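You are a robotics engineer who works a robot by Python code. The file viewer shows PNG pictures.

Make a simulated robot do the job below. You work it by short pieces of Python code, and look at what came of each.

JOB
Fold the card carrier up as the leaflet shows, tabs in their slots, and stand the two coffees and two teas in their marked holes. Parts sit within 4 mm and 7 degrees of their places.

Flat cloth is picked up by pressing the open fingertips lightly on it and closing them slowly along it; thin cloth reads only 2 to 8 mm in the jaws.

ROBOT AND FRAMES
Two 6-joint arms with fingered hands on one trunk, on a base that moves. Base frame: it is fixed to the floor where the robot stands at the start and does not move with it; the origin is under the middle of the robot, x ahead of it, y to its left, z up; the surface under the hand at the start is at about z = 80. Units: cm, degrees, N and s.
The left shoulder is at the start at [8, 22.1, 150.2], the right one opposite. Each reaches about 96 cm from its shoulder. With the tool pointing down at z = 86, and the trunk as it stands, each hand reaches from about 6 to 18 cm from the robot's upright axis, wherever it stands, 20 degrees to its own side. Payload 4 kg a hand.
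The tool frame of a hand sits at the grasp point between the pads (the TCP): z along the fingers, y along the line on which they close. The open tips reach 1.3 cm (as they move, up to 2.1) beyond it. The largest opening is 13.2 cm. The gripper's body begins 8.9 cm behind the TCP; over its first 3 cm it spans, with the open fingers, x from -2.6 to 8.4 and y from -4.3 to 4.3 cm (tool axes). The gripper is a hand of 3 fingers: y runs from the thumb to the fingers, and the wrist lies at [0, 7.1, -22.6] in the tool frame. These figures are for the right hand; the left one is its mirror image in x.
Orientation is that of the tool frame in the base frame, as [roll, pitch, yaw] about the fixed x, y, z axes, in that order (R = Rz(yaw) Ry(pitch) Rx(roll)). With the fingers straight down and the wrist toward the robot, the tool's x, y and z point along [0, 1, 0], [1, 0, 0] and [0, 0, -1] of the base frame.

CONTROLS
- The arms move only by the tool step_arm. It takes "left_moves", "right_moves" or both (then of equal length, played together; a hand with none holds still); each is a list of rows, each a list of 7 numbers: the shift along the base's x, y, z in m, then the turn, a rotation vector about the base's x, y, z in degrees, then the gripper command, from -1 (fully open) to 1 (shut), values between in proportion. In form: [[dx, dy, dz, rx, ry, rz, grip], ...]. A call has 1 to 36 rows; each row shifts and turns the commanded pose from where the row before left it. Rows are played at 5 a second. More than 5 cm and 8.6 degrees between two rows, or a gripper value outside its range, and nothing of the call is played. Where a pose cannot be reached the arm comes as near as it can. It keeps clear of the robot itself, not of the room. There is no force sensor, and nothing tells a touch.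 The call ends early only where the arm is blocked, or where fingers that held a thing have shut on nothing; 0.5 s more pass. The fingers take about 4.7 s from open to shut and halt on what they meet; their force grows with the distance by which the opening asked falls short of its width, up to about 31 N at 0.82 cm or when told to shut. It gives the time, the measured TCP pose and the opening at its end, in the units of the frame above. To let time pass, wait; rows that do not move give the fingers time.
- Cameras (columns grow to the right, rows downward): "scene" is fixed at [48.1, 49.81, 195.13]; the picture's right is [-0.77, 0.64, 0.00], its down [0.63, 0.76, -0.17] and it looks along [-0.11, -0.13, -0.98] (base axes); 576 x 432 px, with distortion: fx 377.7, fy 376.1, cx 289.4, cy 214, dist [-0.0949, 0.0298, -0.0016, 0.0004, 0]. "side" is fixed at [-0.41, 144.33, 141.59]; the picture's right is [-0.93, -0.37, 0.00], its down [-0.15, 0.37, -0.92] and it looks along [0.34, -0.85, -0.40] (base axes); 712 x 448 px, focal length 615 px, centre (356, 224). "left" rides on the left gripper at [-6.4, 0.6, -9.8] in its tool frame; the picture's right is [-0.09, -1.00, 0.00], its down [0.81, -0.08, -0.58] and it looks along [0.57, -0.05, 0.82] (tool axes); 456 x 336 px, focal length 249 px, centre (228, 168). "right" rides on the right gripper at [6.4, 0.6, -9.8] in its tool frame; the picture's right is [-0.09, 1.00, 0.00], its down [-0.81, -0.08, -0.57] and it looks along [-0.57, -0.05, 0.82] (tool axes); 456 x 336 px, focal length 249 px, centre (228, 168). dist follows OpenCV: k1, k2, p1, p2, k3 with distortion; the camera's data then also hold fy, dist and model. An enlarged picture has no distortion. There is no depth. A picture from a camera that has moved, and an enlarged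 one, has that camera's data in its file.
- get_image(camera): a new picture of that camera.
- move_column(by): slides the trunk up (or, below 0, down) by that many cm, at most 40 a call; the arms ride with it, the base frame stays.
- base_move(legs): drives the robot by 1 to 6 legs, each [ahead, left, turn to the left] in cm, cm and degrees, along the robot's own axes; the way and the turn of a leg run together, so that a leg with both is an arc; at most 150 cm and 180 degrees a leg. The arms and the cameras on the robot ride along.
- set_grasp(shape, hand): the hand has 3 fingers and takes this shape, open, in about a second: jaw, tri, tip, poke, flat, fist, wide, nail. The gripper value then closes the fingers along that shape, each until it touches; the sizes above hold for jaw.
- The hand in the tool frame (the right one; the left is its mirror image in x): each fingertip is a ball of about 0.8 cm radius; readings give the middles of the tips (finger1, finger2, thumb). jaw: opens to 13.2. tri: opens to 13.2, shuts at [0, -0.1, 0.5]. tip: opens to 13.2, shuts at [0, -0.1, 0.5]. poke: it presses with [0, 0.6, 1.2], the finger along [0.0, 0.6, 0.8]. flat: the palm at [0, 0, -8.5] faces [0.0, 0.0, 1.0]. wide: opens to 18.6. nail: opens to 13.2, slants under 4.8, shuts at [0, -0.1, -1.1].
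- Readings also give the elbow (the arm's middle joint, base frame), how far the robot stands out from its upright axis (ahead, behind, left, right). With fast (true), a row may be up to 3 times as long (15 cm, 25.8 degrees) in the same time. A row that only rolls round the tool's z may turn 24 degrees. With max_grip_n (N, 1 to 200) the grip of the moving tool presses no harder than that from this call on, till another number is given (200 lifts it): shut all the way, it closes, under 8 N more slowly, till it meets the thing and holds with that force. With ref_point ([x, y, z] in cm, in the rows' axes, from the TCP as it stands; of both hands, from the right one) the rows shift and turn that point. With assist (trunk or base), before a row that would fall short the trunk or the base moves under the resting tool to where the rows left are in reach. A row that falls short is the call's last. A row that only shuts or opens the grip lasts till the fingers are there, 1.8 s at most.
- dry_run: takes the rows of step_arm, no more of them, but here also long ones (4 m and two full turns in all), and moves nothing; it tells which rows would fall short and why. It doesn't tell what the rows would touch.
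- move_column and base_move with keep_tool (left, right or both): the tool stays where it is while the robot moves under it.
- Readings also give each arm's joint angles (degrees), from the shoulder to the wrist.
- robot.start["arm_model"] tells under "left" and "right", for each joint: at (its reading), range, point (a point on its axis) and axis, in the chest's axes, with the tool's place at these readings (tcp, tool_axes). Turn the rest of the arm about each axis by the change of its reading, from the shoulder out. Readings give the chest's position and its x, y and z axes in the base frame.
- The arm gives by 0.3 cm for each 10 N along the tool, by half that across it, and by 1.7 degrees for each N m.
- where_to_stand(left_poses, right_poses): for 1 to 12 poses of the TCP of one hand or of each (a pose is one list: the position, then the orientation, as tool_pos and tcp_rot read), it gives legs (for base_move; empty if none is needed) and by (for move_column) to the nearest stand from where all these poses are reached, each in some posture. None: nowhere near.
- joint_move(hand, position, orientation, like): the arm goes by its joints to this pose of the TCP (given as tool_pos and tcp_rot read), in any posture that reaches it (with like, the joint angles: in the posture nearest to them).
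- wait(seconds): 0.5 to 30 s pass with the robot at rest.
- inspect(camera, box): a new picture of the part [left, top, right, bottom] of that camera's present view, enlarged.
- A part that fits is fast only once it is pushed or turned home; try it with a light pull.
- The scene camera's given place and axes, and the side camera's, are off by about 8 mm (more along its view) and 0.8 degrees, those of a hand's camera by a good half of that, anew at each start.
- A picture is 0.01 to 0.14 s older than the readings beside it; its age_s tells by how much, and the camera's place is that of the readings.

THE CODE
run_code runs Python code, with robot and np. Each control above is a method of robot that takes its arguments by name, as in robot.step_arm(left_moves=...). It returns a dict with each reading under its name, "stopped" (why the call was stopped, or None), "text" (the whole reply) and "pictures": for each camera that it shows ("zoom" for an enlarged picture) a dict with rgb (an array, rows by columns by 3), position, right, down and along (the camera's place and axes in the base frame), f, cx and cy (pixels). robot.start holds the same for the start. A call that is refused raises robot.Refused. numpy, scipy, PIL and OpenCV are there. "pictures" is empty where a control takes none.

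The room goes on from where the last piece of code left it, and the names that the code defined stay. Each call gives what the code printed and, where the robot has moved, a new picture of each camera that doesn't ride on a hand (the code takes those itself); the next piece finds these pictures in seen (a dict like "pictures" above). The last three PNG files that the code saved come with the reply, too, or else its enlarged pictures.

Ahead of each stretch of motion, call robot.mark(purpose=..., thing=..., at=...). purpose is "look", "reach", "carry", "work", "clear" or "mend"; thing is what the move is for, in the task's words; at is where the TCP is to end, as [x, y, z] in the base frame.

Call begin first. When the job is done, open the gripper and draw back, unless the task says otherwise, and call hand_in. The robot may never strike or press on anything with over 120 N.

Request:
begin()

```text
The code runs in /workdir/runs/start0.
clock: 0.0
left_tool_pos: [72.84, 22.13, 102.83]
left_tcp_rot: [151.4, 0.1, 89.9]
left_gripper_width: 13.19
left_shape: jaw
left_fingertips: [[-1.23, 7.4, 0.53], [1.16, 7.35, 0.53], [0.04, -7.49, 0.37]]
left_joint angles: [0.0, 37.0, 0.0, 65.7, 0.0, -113.9, 0.0]
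left_elbow: [33.44, 22.27, 122.65]
right_tool_pos: [60.89, 9.94, 102.7]
right_tcp_rot: [-179.7, 0.2, 90.0]
right_gripper_width: 13.2
right_shape: jaw
right_fingertips: [[1.27, 7.41, 0.49], [-1.23, 7.43, 0.48], [0.02, -7.5, 0.49]]
right_joint angles: [-28.2, 60.2, 0.0, 20.4, 19.6, -115.6, 31.1]
right_elbow: [38.26, -5.72, 134.95]
trunk travel left (down, up): [-75.5, 8.5]
robot x, y, heading: [-0.05, -0.19, -0.2]
stands out: [80.7, 29.0, 29.4, 31.6]
chest position: [0.47, 0.16, 150.11]
chest axes: [[1.0, 0.0, -0.0037], [0.0, 1.0, -0.001], [0.0037, 0.001, 1.0]]
at 0 s; pictures: scene, side
```

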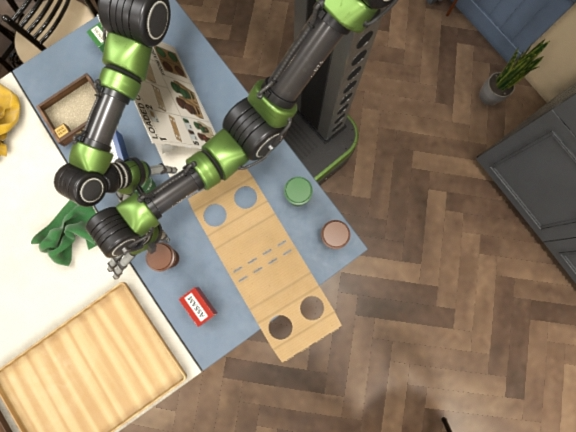

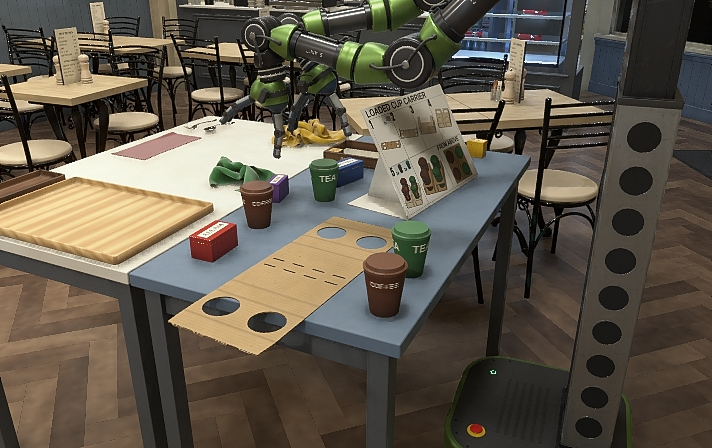

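```python
from PIL import Image
import json
def save(p,name):
    Image.fromarray(np.asarray(p['rgb']).astype('uint8')).save(name)
r=robot.inspect(camera='side',box=[355,75,490,225]); z1=r['pictures']['zoom']; save(z1,'a.png')
print({k:v for k,v in z1.items() if k!='rgb'}, z1['rgb'].shape)
r=robot.inspect(camera='scene',box=[125,40,245,170]); z2=r['pictures']['zoom']; save(z2,'b.png')
r=robot.inspect(camera='scene',box=[170,160,370,370]); z3=r['pictures']['zoom']; save(z3,'c.png')
print(r['text'])
print(robot.start.keys())
print(robot.start['arm_model'])
```

```text
{'position': array([ -0.41, 144.33, 141.59]), 'right': array([-0.9299, -0.3678,  0.    ]), 'down': array([-0.1464,  0.3702, -0.9173]), 'along': array([ 0.3374, -0.853 , -0.3981]), 'f': 1838.1, 'cx': 157.4, 'cy': 445.0, 'age_s': 0.055} (448, 712, 3)
2.02 times; it has an f, cx and cy of its own
dict_keys(['stopped', 'text', 'clock', 'left_tool_pos', 'left_tcp_rot', 'left_gripper_width', 'left_shape', 'left_fingertips', 'left_joint angles', 'left_elbow', 'right_tool_pos', 'right_tcp_rot', 'right_gripper_width', 'right_shape', 'right_fingertips', 'right_joint angles', 'right_elbow', 'trunk travel left (down, up)', 'robot x, y, heading', 'stands out', 'chest position', 'chest axes', 'pictures', 'arm_model'])
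{'left': {'at': [0.0, 36.97, 0.0, 65.72, 0.0, -113.88, 0.0], 'range': [[-107.0, 107.0], [-66.0, 124.0], [0.0, 0.0], [2.0, 147.0], [-164.0, 164.0], [-115.0, 115.0], [-172.0, 172.0]], 'point': [[7.4, 21.93, 10.42], [7.44, 21.94, 0.06], [14.24, 21.95, -8.9], [33.12, 21.97, -27.52], [44.64, 21.97, -28.77], [67.31, 21.96, -23.58], [65.98, 21.97, -30.45]], 'axis': [[-0.0037, -0.001, 1.0], [0.0, -1.0, -0.001], [0.0, 0.0, 0.0], [0.0, -1.0, -0.001], [-0.9748, 0.0002, -0.2233], [0.0, -1.0, -0.001], [0.1905, -0.0009, 0.9817]], 'slides': [False, False, False, False, False, False, False], 'tcp': [72.07, 21.98, -46.74], 'tool_axes': [[-0.0001, 1.0, 0.001], [0.8745, -0.0004, 0.4851], [0.4851, 0.0009, -0.8745]]}, 'right': {'at': [-28.19, 60.22, 0.0, 20.38, 19.61, -115.62, 31.12], 'range': [[-107.0, 107.0], [-66.0, 124.0], [0.0, 0.0], [2.0, 147.0], [-164.0, 164.0], [-115.0, 115.0], [-172.0, 172.0]], 'point': [[7.4, -22.24, 10.38], [7.44, -22.23, 0.02], [16.07, -17.61, -5.53], [37.84, -5.95, -15.18], [46.83, -1.13, -20.67], [67.07, 9.71, -24.38], [62.6, 9.71, -29.77]], 'axis': [[0.0037, 0.001, -1.0], [0.4724, -0.8814, 0.0009], [0.0, 0.0, 0.0], [0.4724, -0.8814, 0.0009], [0.8701, 0.4662, -0.1595], [0.398, -0.8558, -0.3304], [-0.6382, 0.0004, -0.7698]], 'slides': [False, False, False, False, False, False, False], 'tcp': [60.13, 9.72, -46.98], 'tool_axes': [[-0.0002, 1.0, 0.0006], [1.0, 0.0002, 0.0059], [0.0059, 0.0006, -1.0]]}}
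at 0 s; pictures: a.png, b.png, c.png
```

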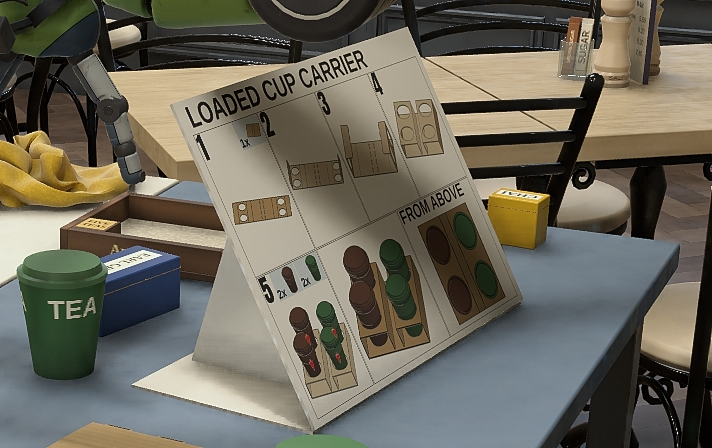

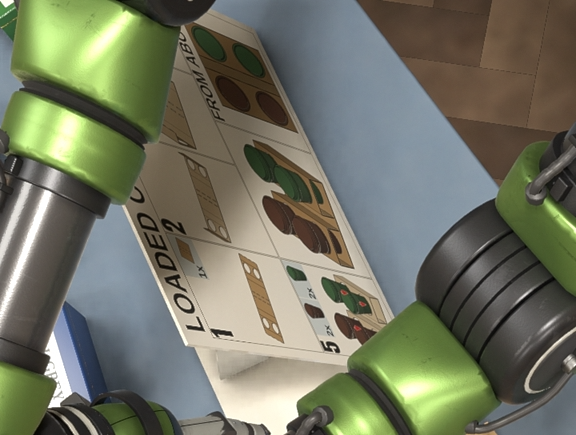

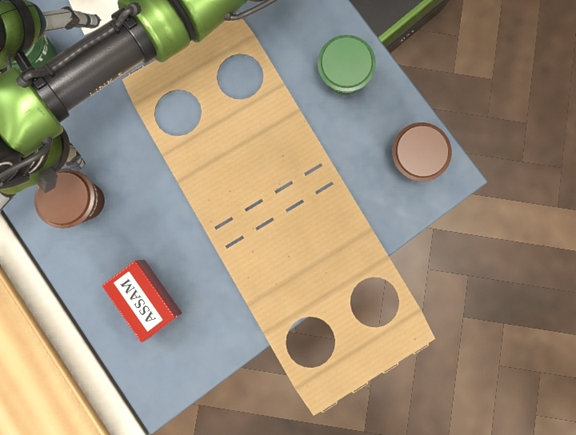

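```python
import cv2
def zoom(cam,box,name=None,scale=1):
    r=robot.inspect(camera=cam,box=box); p=r['pictures']['zoom']
    if name:
        im=np.asarray(p['rgb']).astype('uint8')
        if scale!=1: im=cv2.resize(im,None,fx=scale,fy=scale,interpolation=cv2.INTER_CUBIC)
        Image.fromarray(im).save(name)
    return p
za=zoom('side',[375,100,460,155],'a.png',2)
zb=zoom('side',[385,140,480,212],'b.png',2)
zc=zoom('scene',[145,75,205,150],'c.png',2)
print(za['f'],zb['f'],zc['f'])
```

```text
5013.0 3829.4 2100.2
at 0 s; pictures: a.png, b.png, c.png
```

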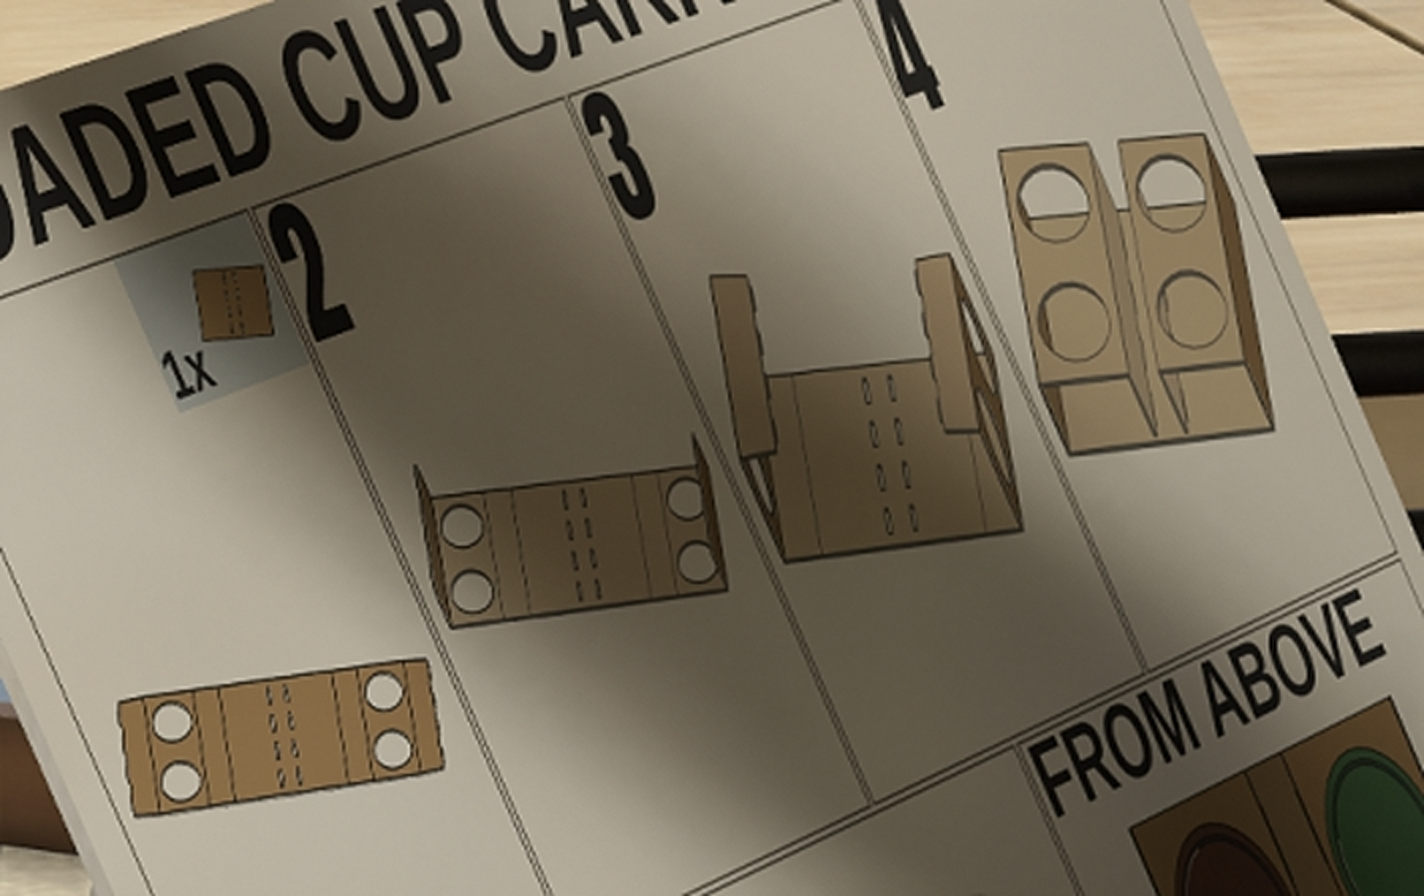

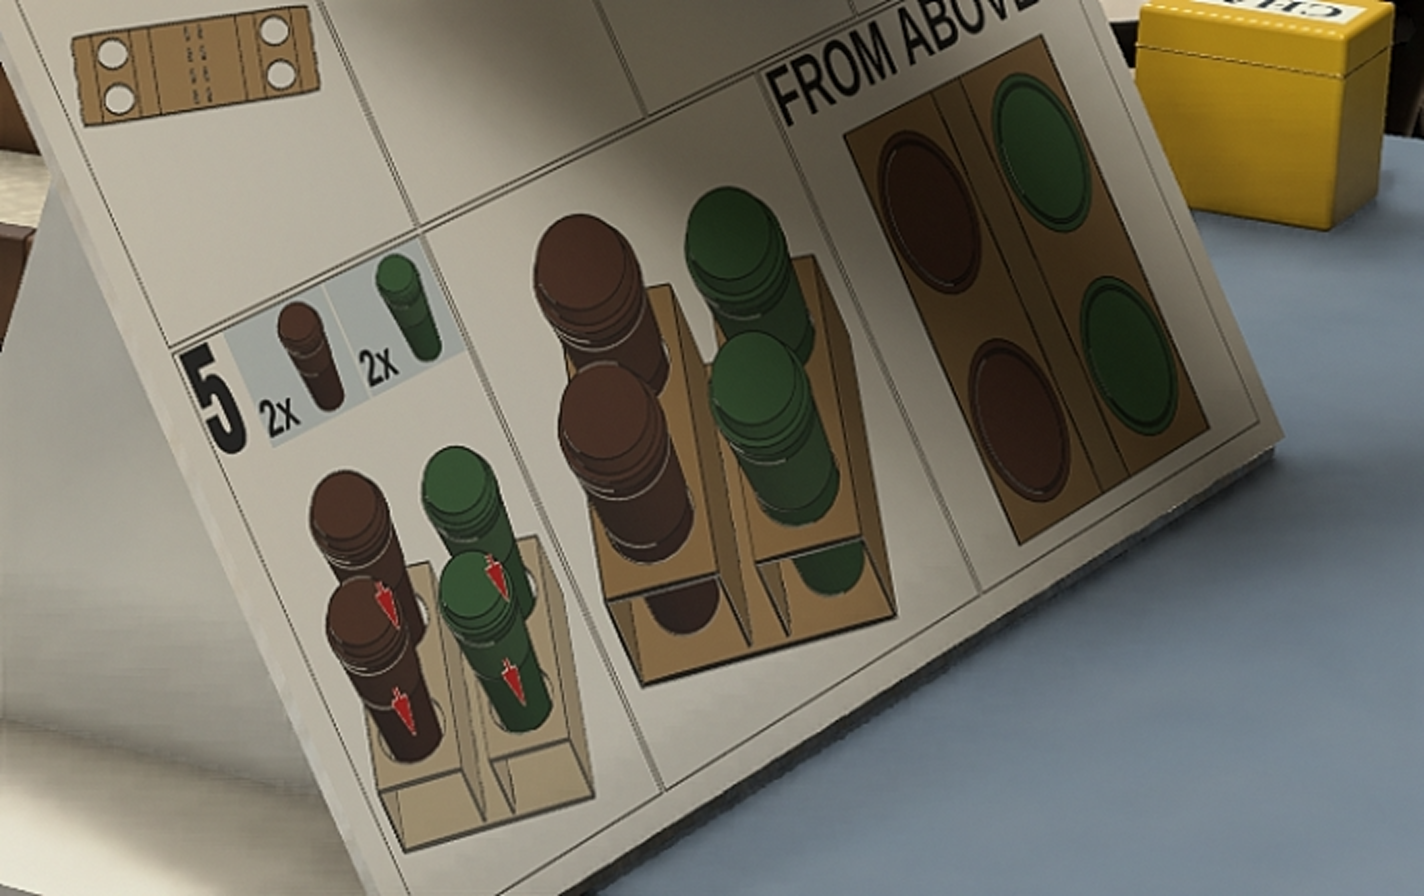

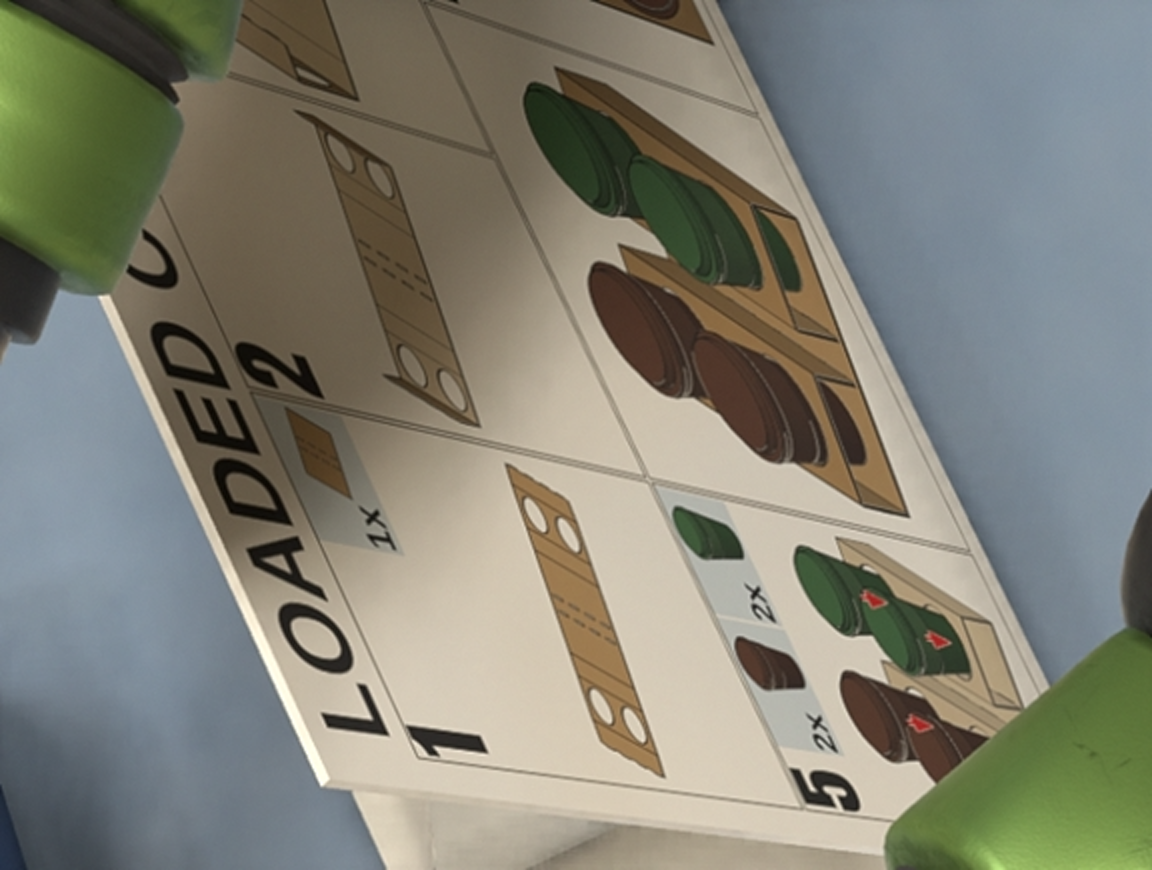

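```python
za=zoom('scene',[185,160,290,260],'a.png',2)
zb=zoom('scene',[245,265,350,370],'b.png',2)
zc=zoom('side',[160,205,420,365],'c.png',2)
print(za['f'],zb['f'],zc['f'])
for z in (za,zb,zc): print({k:v for k,v in z.items() if k!='rgb'})
```

```text
1621.0 1513.8 1685.3
{'position': array([ 48.1 ,  49.81, 195.13]), 'right': array([-0.7678,  0.6407,  0.    ]), 'down': array([ 0.6311,  0.7563, -0.1723]), 'along': array([-0.1104, -0.1323, -0.985 ]), 'f': 1621.0, 'cx': 512.9, 'cy': 234.6, 'age_s': 0.029}
{'position': array([ 48.1 ,  49.81, 195.13]), 'right': array([-0.7678,  0.6407,  0.    ]), 'down': array([ 0.6311,  0.7563, -0.1723]), 'along': array([-0.1104, -0.1323, -0.985 ]), 'f': 1513.8, 'cx': 254.9, 'cy': -205.9, 'age_s': 0.029}
{'position': array([ -0.41, 144.33, 141.59]), 'right': array([-0.9299, -0.3678,  0.    ]), 'down': array([-0.1464,  0.3702, -0.9173]), 'along': array([ 0.3374, -0.853 , -0.3981]), 'f': 1685.3, 'cx': 536.7, 'cy': 57.0, 'age_s': 0.055}
at 0 s; pictures: a.png, b.png, c.png
```

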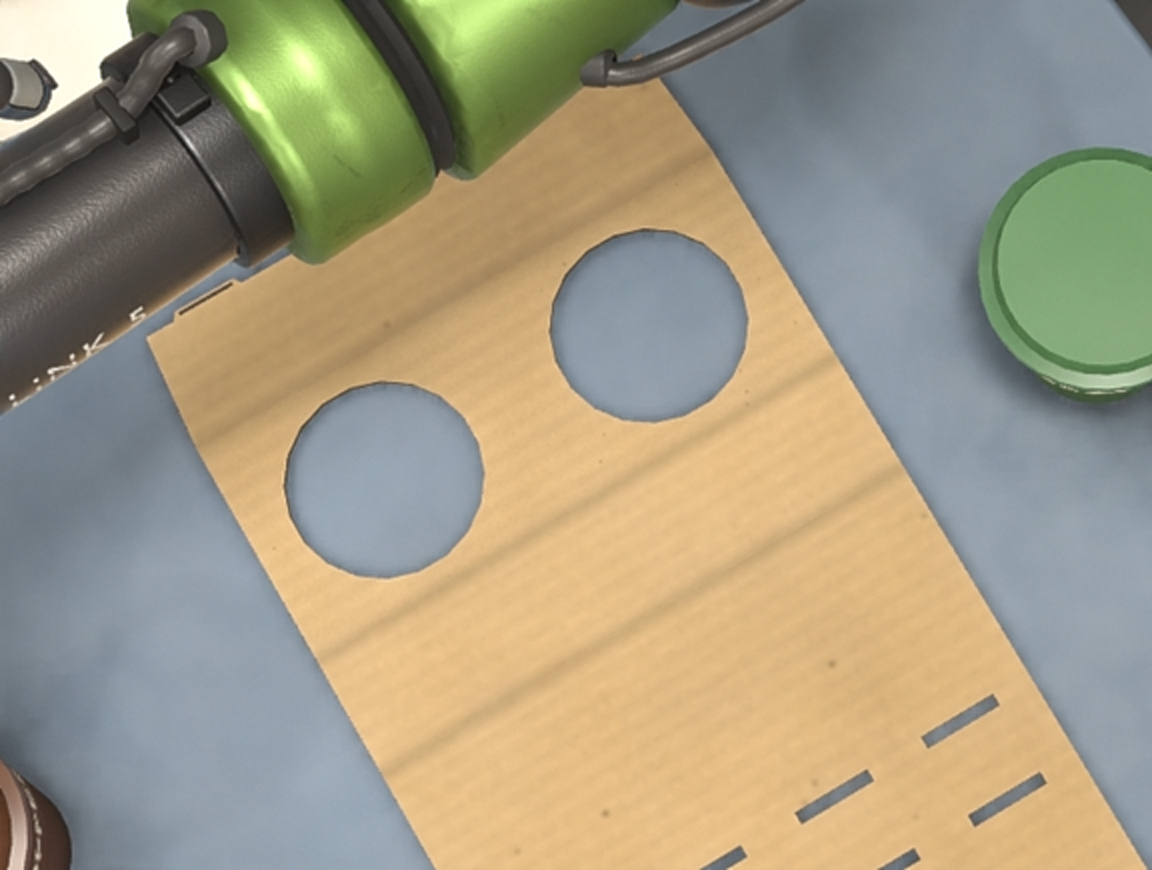

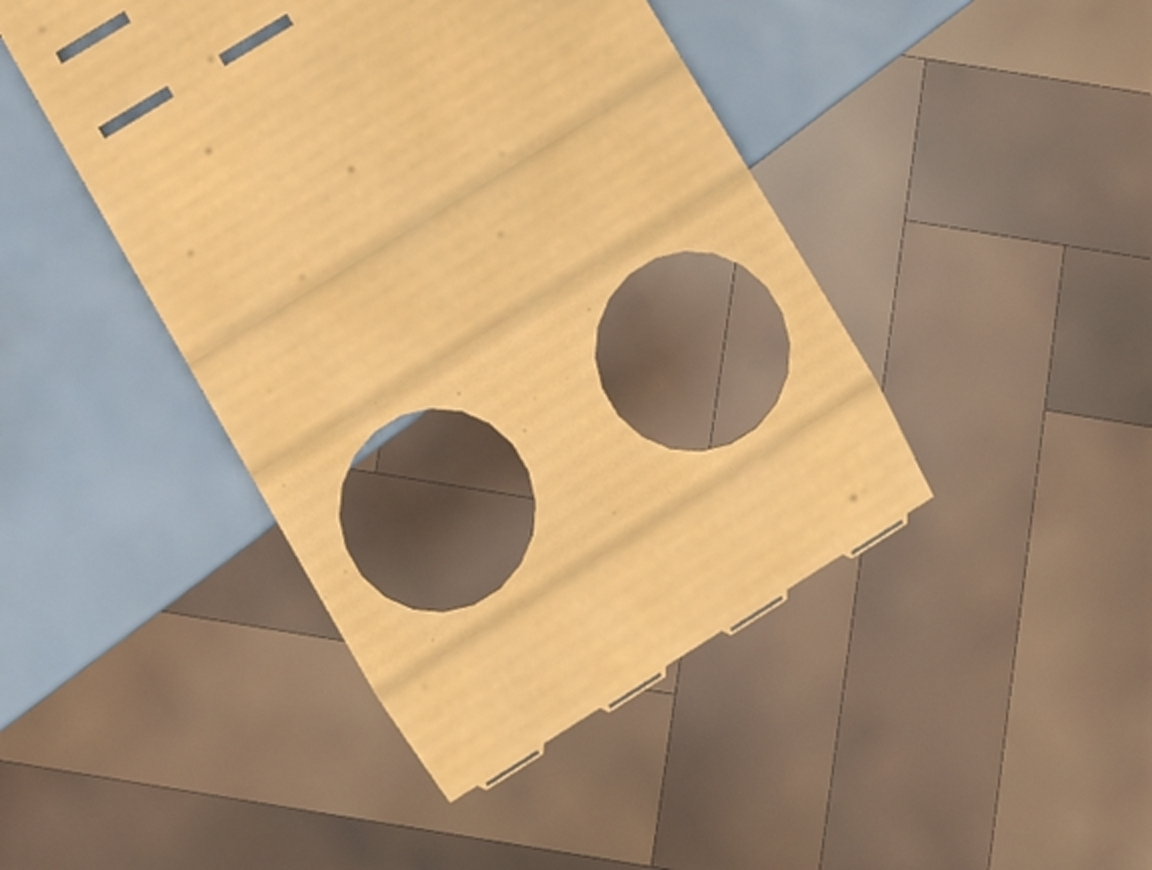

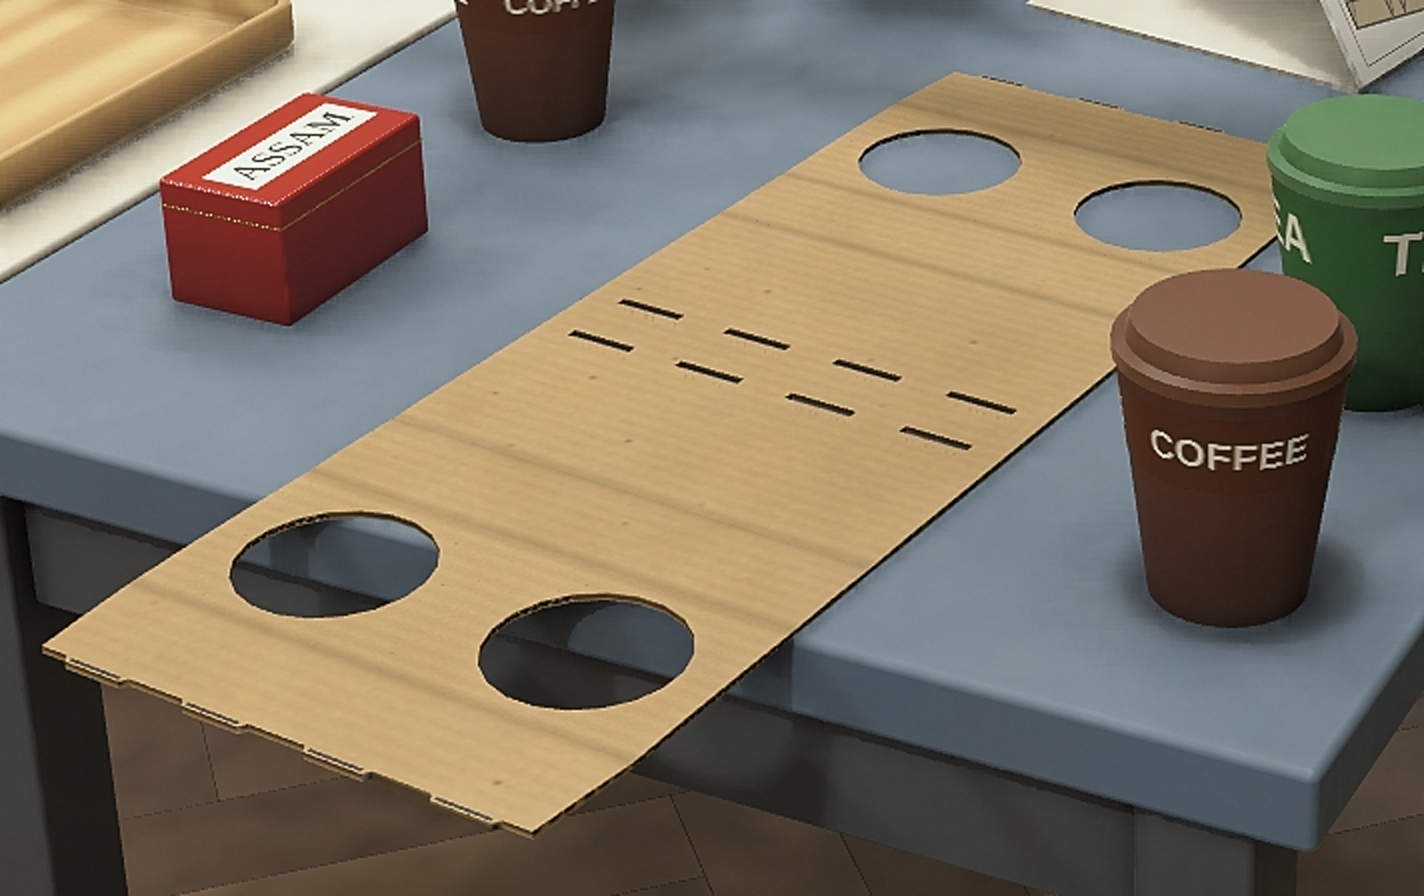

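```python
def ray(p,u,v,s=1):
    if s!=1:
        u=(u+0.5)/s-0.5; v=(v+0.5)/s-0.5
    d=np.array(p['along'])+np.array(p['right'])*(u-p['cx'])/p['f']+np.array(p['down'])*(v-p['cy'])/p['f']
    return np.array(p['position'],float),d/np.linalg.norm(d)
def onz(p,u,v,z,s=1):
    o,d=ray(p,u,v,s); return o+d*(z-o[2])/d[2]
def tri(*rays):
    A=np.zeros((3,3));b=np.zeros(3)
    for o,d in rays:
        M=np.eye(3)-np.outer(d,d);A+=M;b+=M@o
    x=np.linalg.solve(A,b)
    return x,[round(float(np.linalg.norm(np.cross(x-o,d))),2) for o,d in rays]
def proj(p,X,s=1):
    d=np.array(X,float)-np.array(p['position']); z=d@np.array(p['along'])
    u=p['cx']+p['f']*(d@np.array(p['right']))/z; v=p['cy']+p['f']*(d@np.array(p['down']))/z
    return np.array([(u+.5)*s-.5,(v+.5)*s-.5])
np.set_printoptions(precision=2,suppress=True,linewidth=150)
pairs={'Rfar corner':(za,(147,338),(954,72)),
'Rfar hole':(za,(384,480),(940,161)),
'Rnear hole':(za,(648,325),(1158,215)),
'slotR near':(za,(960,721),(982,402)),
'slotL near':(za,(1008,799),(936,438)),
'slotR far':(zb,(93,37),(651,308)),
'slotL far':(zb,(136,113),(601,340)),
'Lfar hole':(zb,(437,510),(335,564)),
'Lnear hole':(zb,(692,351),(586,651)),
'Lfar corner':(zb,(450,801),(43,648)),
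'Lnear corner':(zb,(933,495),(533,831)),
}
for k,(p,a,b) in pairs.items():
    print(k,tri(ray(p,*a,2),ray(zc,*b,2)),onz(p,*a,80.3,2),onz(zc,*b,80.3,2))
for k,(p,a) in {'R3far':(za,(199,448)),'R3near':(za,(712,150)),'R2far':(za,(320,662)),'R2near':(za,(836,358)),'R1far':(za,(385,776)),'R1near':(za,(901,469)),
 'L1far':(zb,(188,363)),'L1near':(zb,(684,63)),'L2far':(zb,(251,476)),'L2near':(zb,(750,170)),'L3far':(zb,(380,698)),'L3near':(zb,(879,383)),
 'tableedge1':(zb,(0,728)),'tableedge2':(zb,(970,0))}.items():
    print(k,onz(p,*a,80.3,2))
```

```text
Rfar corner (array([57.39, 10.87, 80.78]), [0.95, 0.95]) [56.58 10.27 80.3 ] [58.63 10.41 80.3 ]
Rfar hole (array([53.98, 20.42, 80.77]), [0.9, 0.9]) [53.19 19.89 80.3 ] [55.15 19.99 80.3 ]
Rnear hole (array([43.18, 22.02, 80.76]), [0.89, 0.89]) [42.35 21.51 80.3 ] [44.22 21.72 80.3 ]
slotR near (array([43.61, 40.24, 80.76]), [0.84, 0.84]) [42.83 39.83 80.3 ] [44.66 39.93 80.3 ]
slotL near (array([44.08, 43.45, 80.76]), [0.86, 0.86]) [43.29 43.04 80.3 ] [45.15 43.16 80.3 ]
slotR far (array([58.93, 37.94, 80.77]), [0.88, 0.88]) [58.2  37.47 80.3 ] [60.19 37.51 80.3 ]
slotL far (array([59.43, 41.16, 80.77]), [0.87, 0.87]) [58.71 40.7  80.3 ] [60.69 40.73 80.3 ]
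Lfar hole (array([59.89, 59.34, 80.63]), [0.84, 0.84]) [59.19 58.92 80.3 ] [61.03 59.18 80.3 ]
Lnear hole (array([49.1 , 60.98, 80.63]), [0.84, 0.84]) [48.37 60.59 80.3 ] [50.13 60.88 80.3 ]
Lfar corner (array([65.96, 67.46, 80.55]), [0.86, 0.86]) [65.27 67.   80.3 ] [67.12 67.4  80.3 ]
Lnear corner (array([45.64, 70.5 , 80.66]), [0.82, 0.82]) [44.92 70.14 80.3 ] [46.66 70.41 80.3 ]
R3far [57.59 14.7  80.3 ]
R3near [36.45 17.9  80.3 ]
R2far [58.98 23.62 80.3 ]
R2near [37.89 26.83 80.3 ]
R1far [59.69 28.3  80.3 ]
R1near [38.67 31.48 80.3 ]
L1far [62.91 49.02 80.3 ]
L1near [41.79 52.41 80.3 ]
L2far [63.66 53.63 80.3 ]
L2near [42.46 56.99 80.3 ]
L3far [64.96 62.65 80.3 ]
L3near [43.83 65.88 80.3 ]
tableedge1 [76.16 54.66 80.3 ]
tableedge2 [32.02 57.52 80.3 ]
at 0 s; pictures: none, as the robot has not moved
```

```python
def img(cam,name=None,scale=2):
    r=robot.get_image(camera=cam); p=r['pictures'][cam]
    if name:
        im=np.asarray(p['rgb']).astype('uint8')
        if scale!=1: im=cv2.resize(im,None,fx=scale,fy=scale,interpolation=cv2.INTER_CUBIC)
        Image.fromarray(im).save(name)
    return p
L0=img('left','a.png'); R0=img('right','b.png')
for z in (L0,R0): print({k:v for k,v in z.items() if k!='rgb'})
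zs=zoom('side',[195,50,375,175],'c.png',2)
```

```text
{'position': array([ 68.59,  15.72, 111.66]), 'right': array([-0.87, -0.09, -0.48]), 'down': array([-0.34,  0.82,  0.47]), 'along': array([ 0.35,  0.57, -0.74]), 'f': 248.8, 'cx': 228.0, 'cy': 168.0, 'age_s': 0.03}
{'position': array([ 61.58,  16.37, 112.54]), 'right': array([ 1.  , -0.09, -0.  ]), 'down': array([-0.07, -0.81,  0.58]), 'along': array([-0.05, -0.57, -0.82]), 'f': 248.8, 'cx': 228.0, 'cy': 168.0, 'age_s': 0.024}
at 0 s; pictures: a.png, b.png, c.png
```

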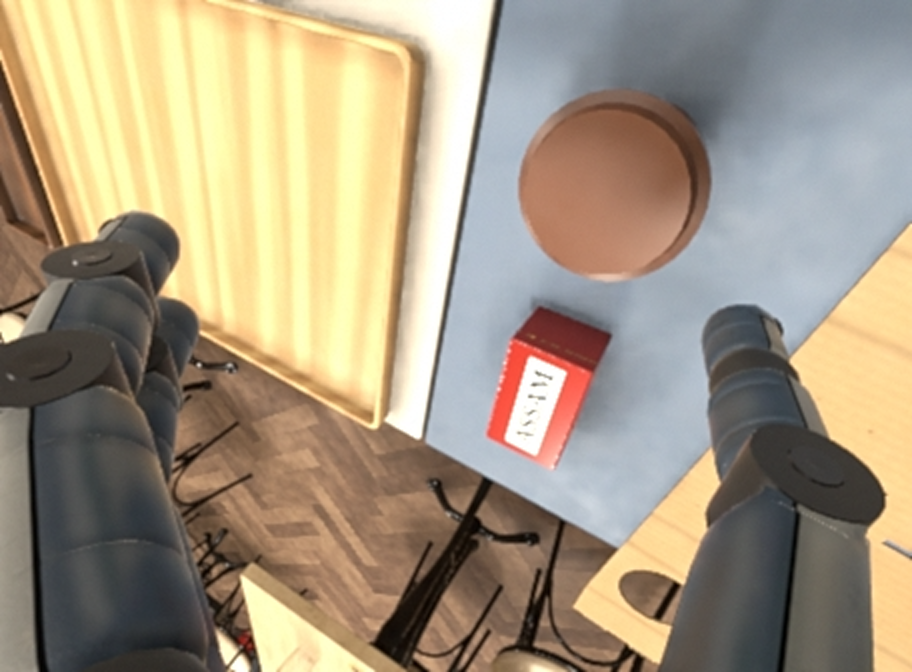

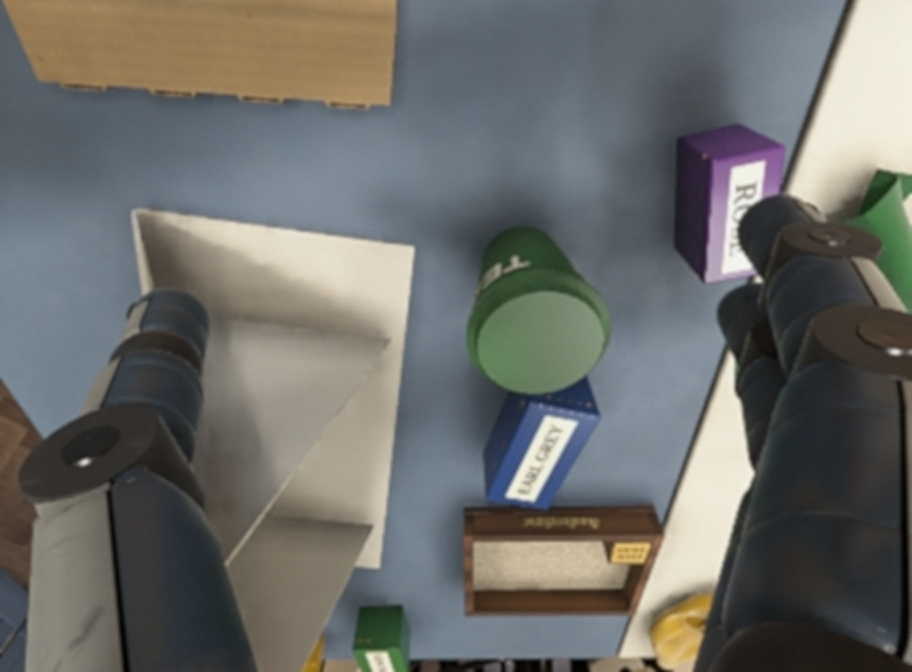

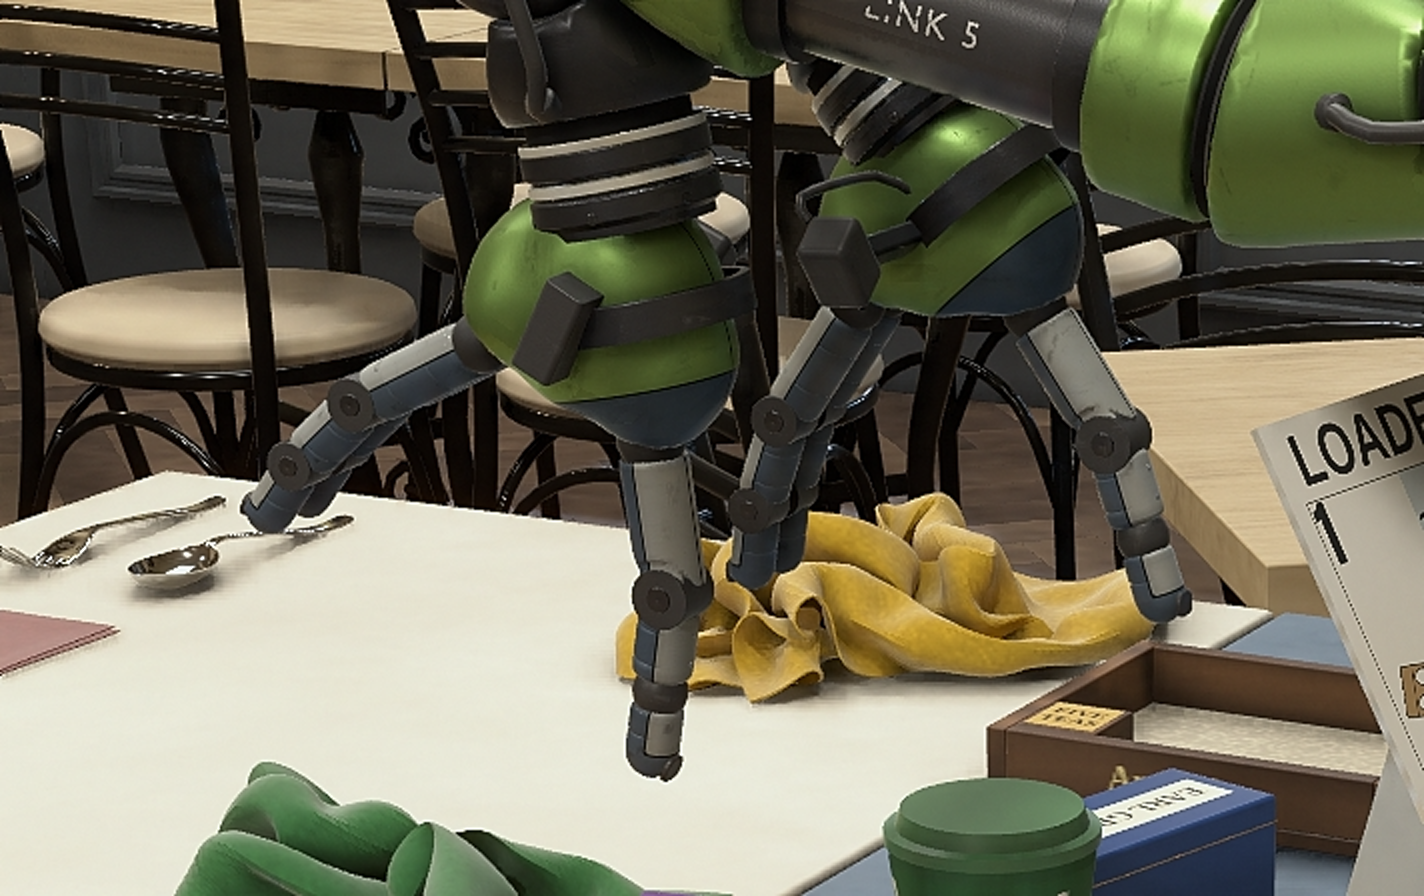

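```python
t1=zoom('side',[205,325,275,365],'a.png',2)
t2=zoom('right',[130,20,210,75],'b.png',2)
t3=zoom('side',[262,100,360,165],'c.png',2)
```

```text
at 0 s; pictures: a.png, b.png, c.png
```

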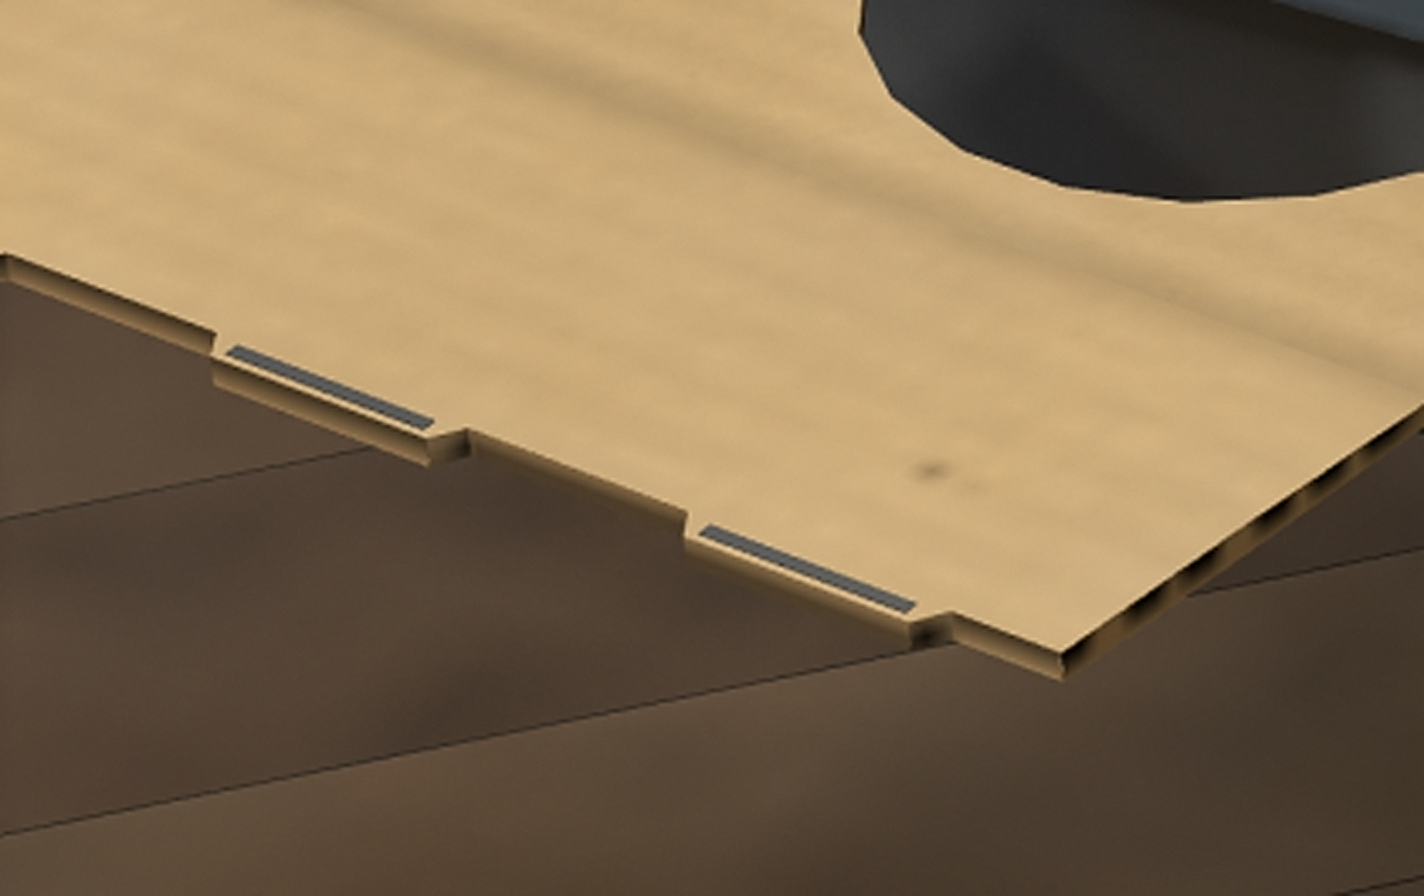

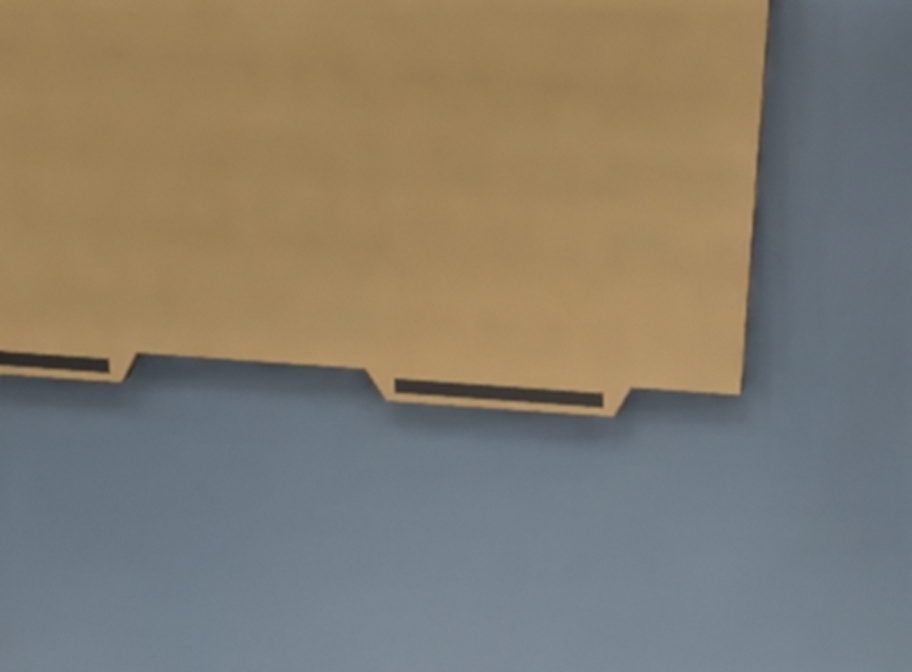

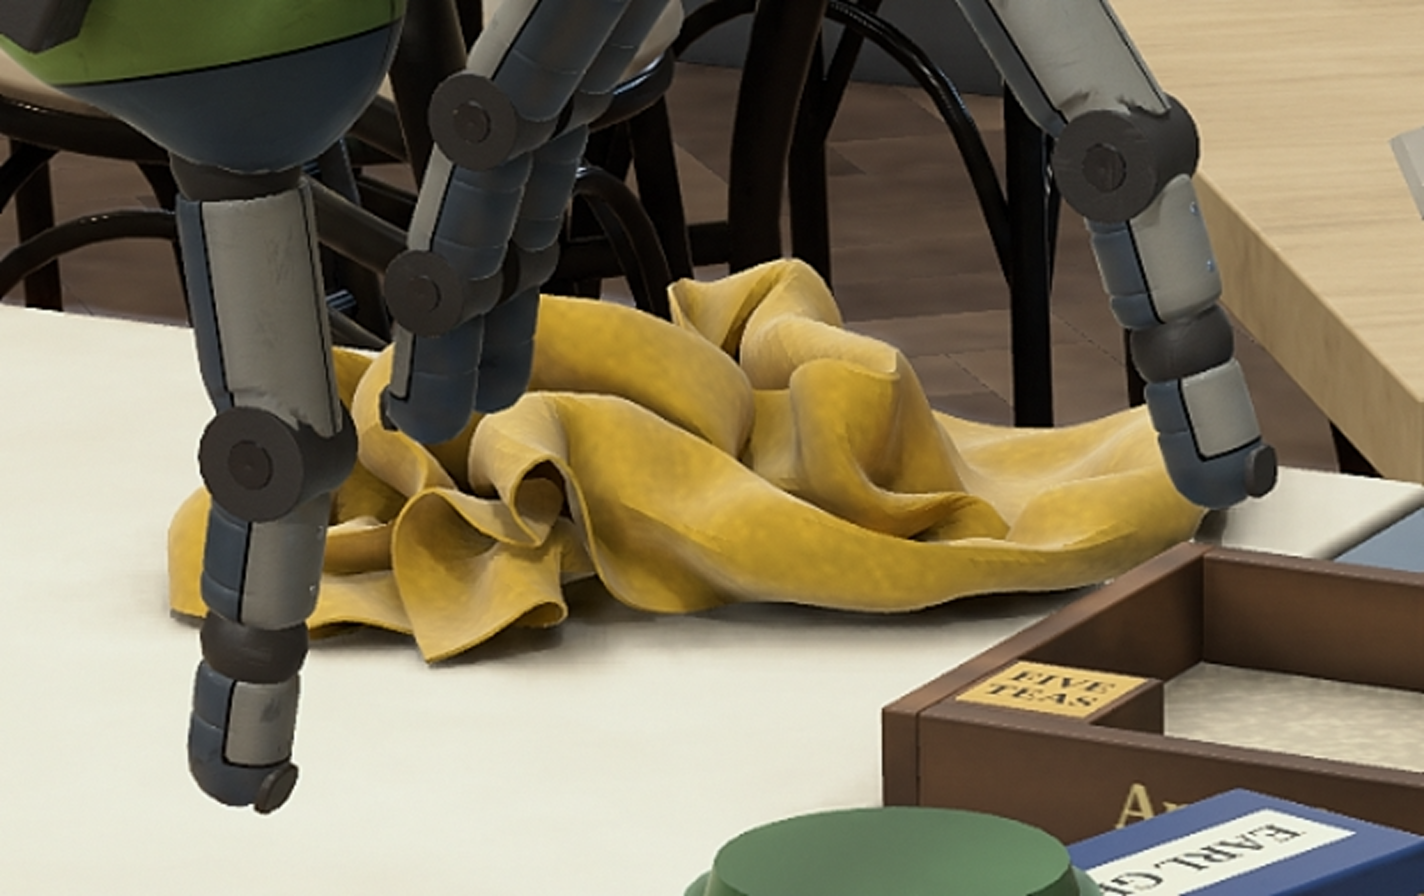

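```python
s1=zoom('scene',[95,215,235,335],'a.png',2)
s2=zoom('scene',[265,100,385,270],'b.png',2)
s3=zoom('scene',[95,125,200,215],'c.png',2)
```

```text
at 0 s; pictures: a.png, b.png, c.png
```

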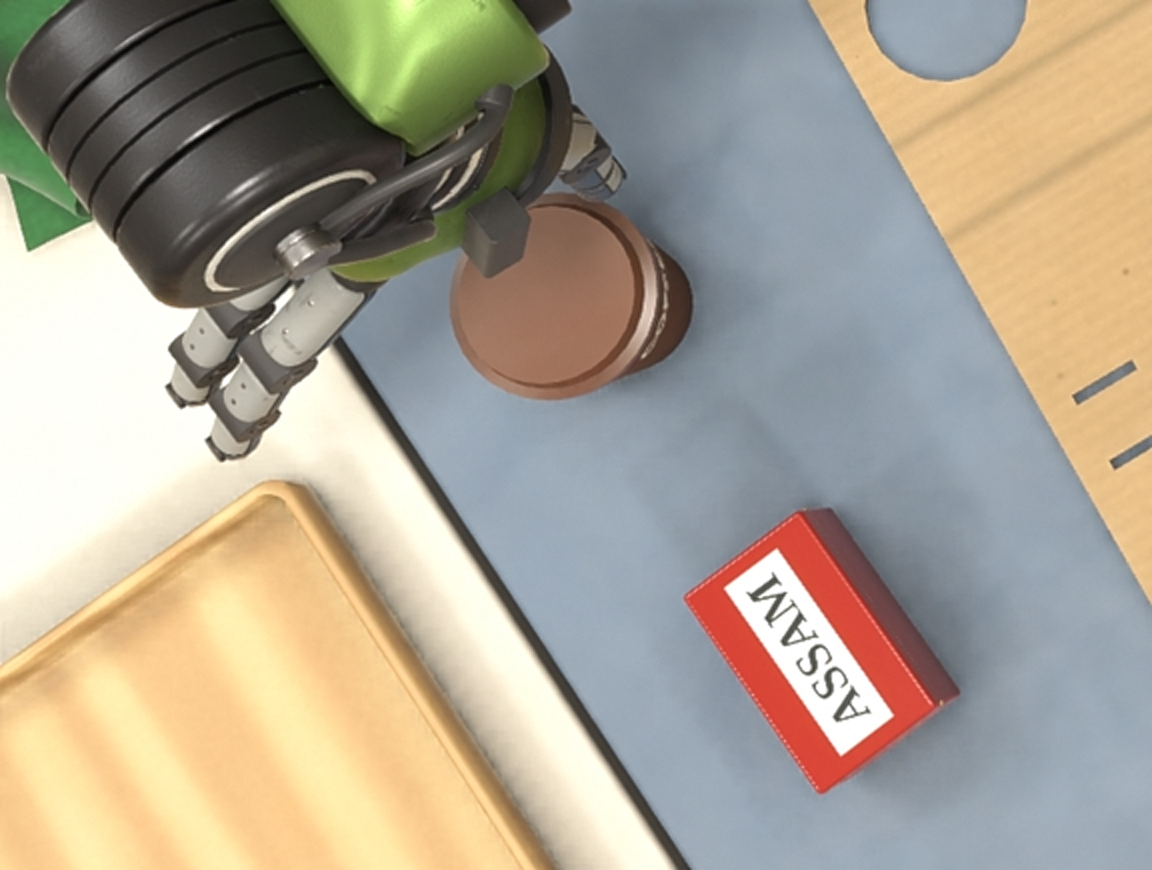

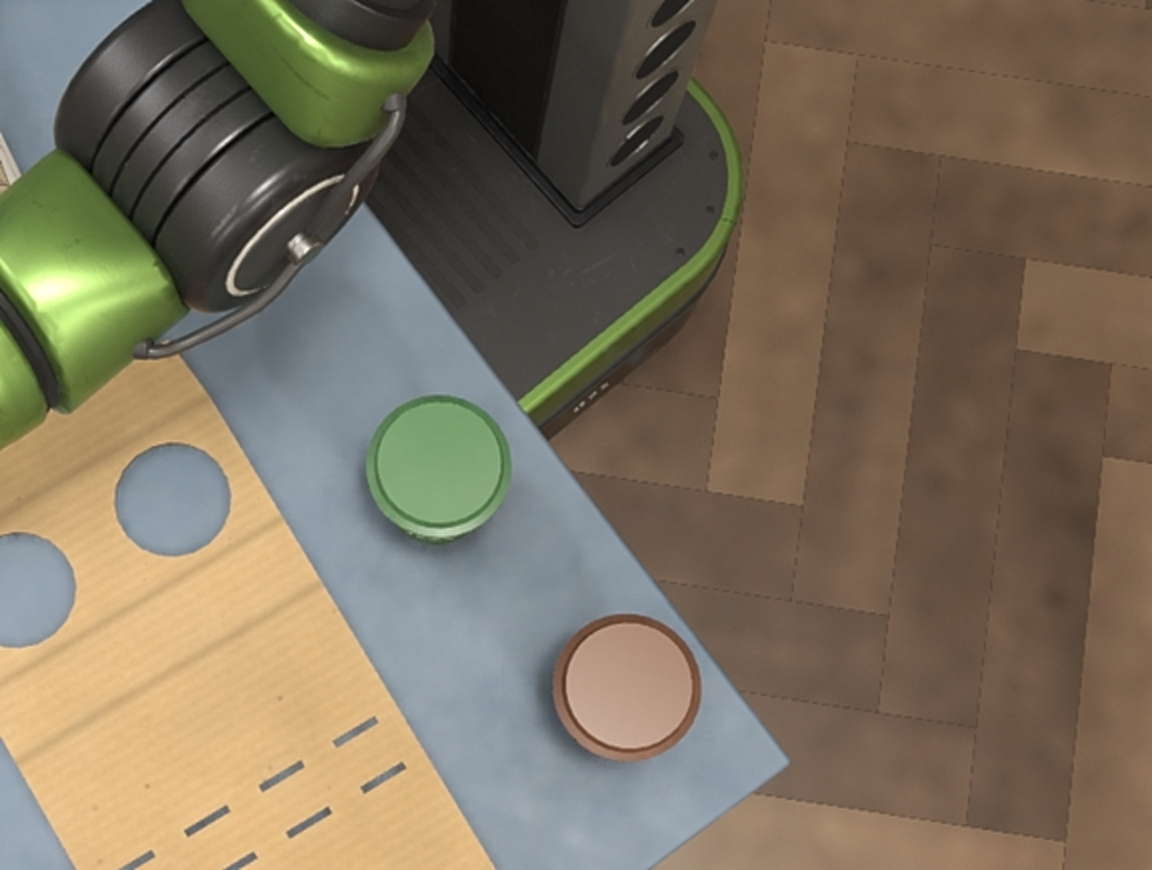

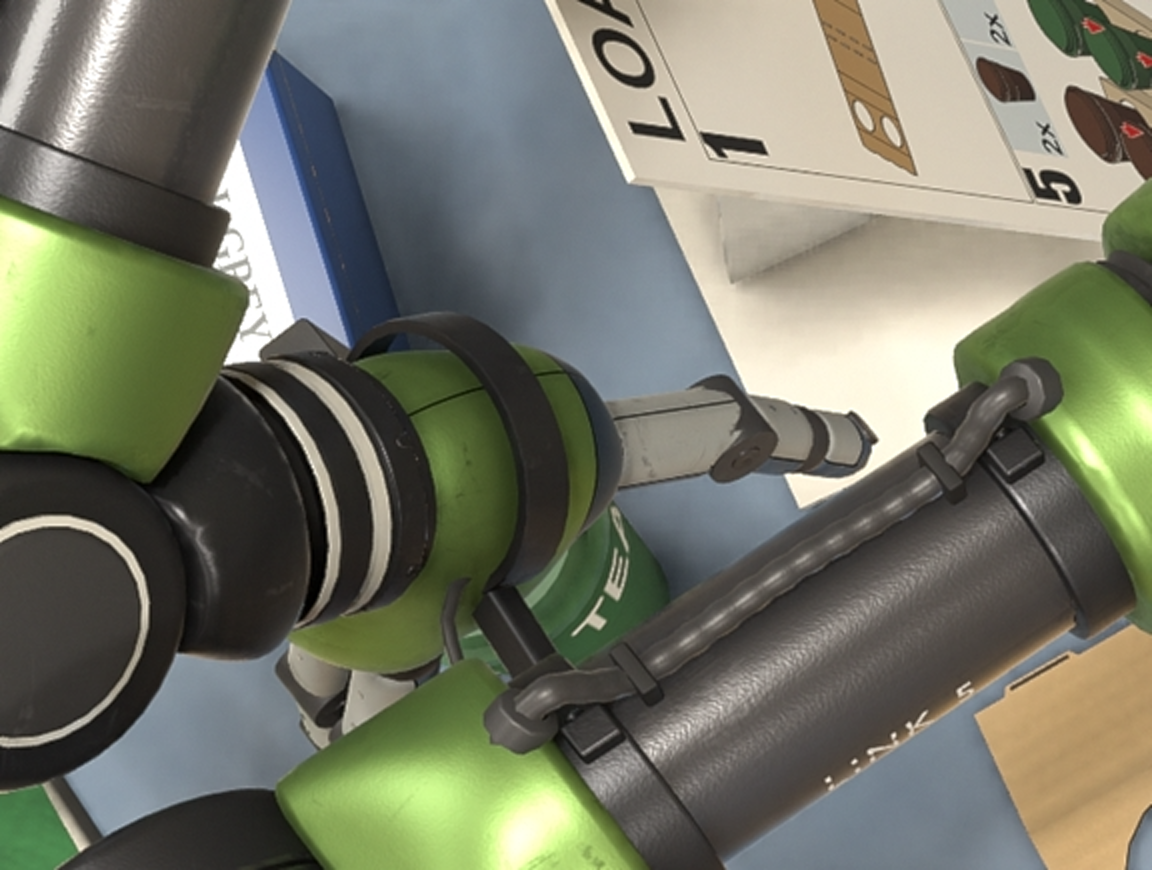

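```python
d1=zoom('side',[180,145,420,270],'a.png',2)
d2=zoom('side',[335,205,465,365],'b.png',2)
d3=zoom('side',[340,140,712,448],'c.png',2)
```

```text
at 0 s; pictures: a.png, b.png, c.png
```

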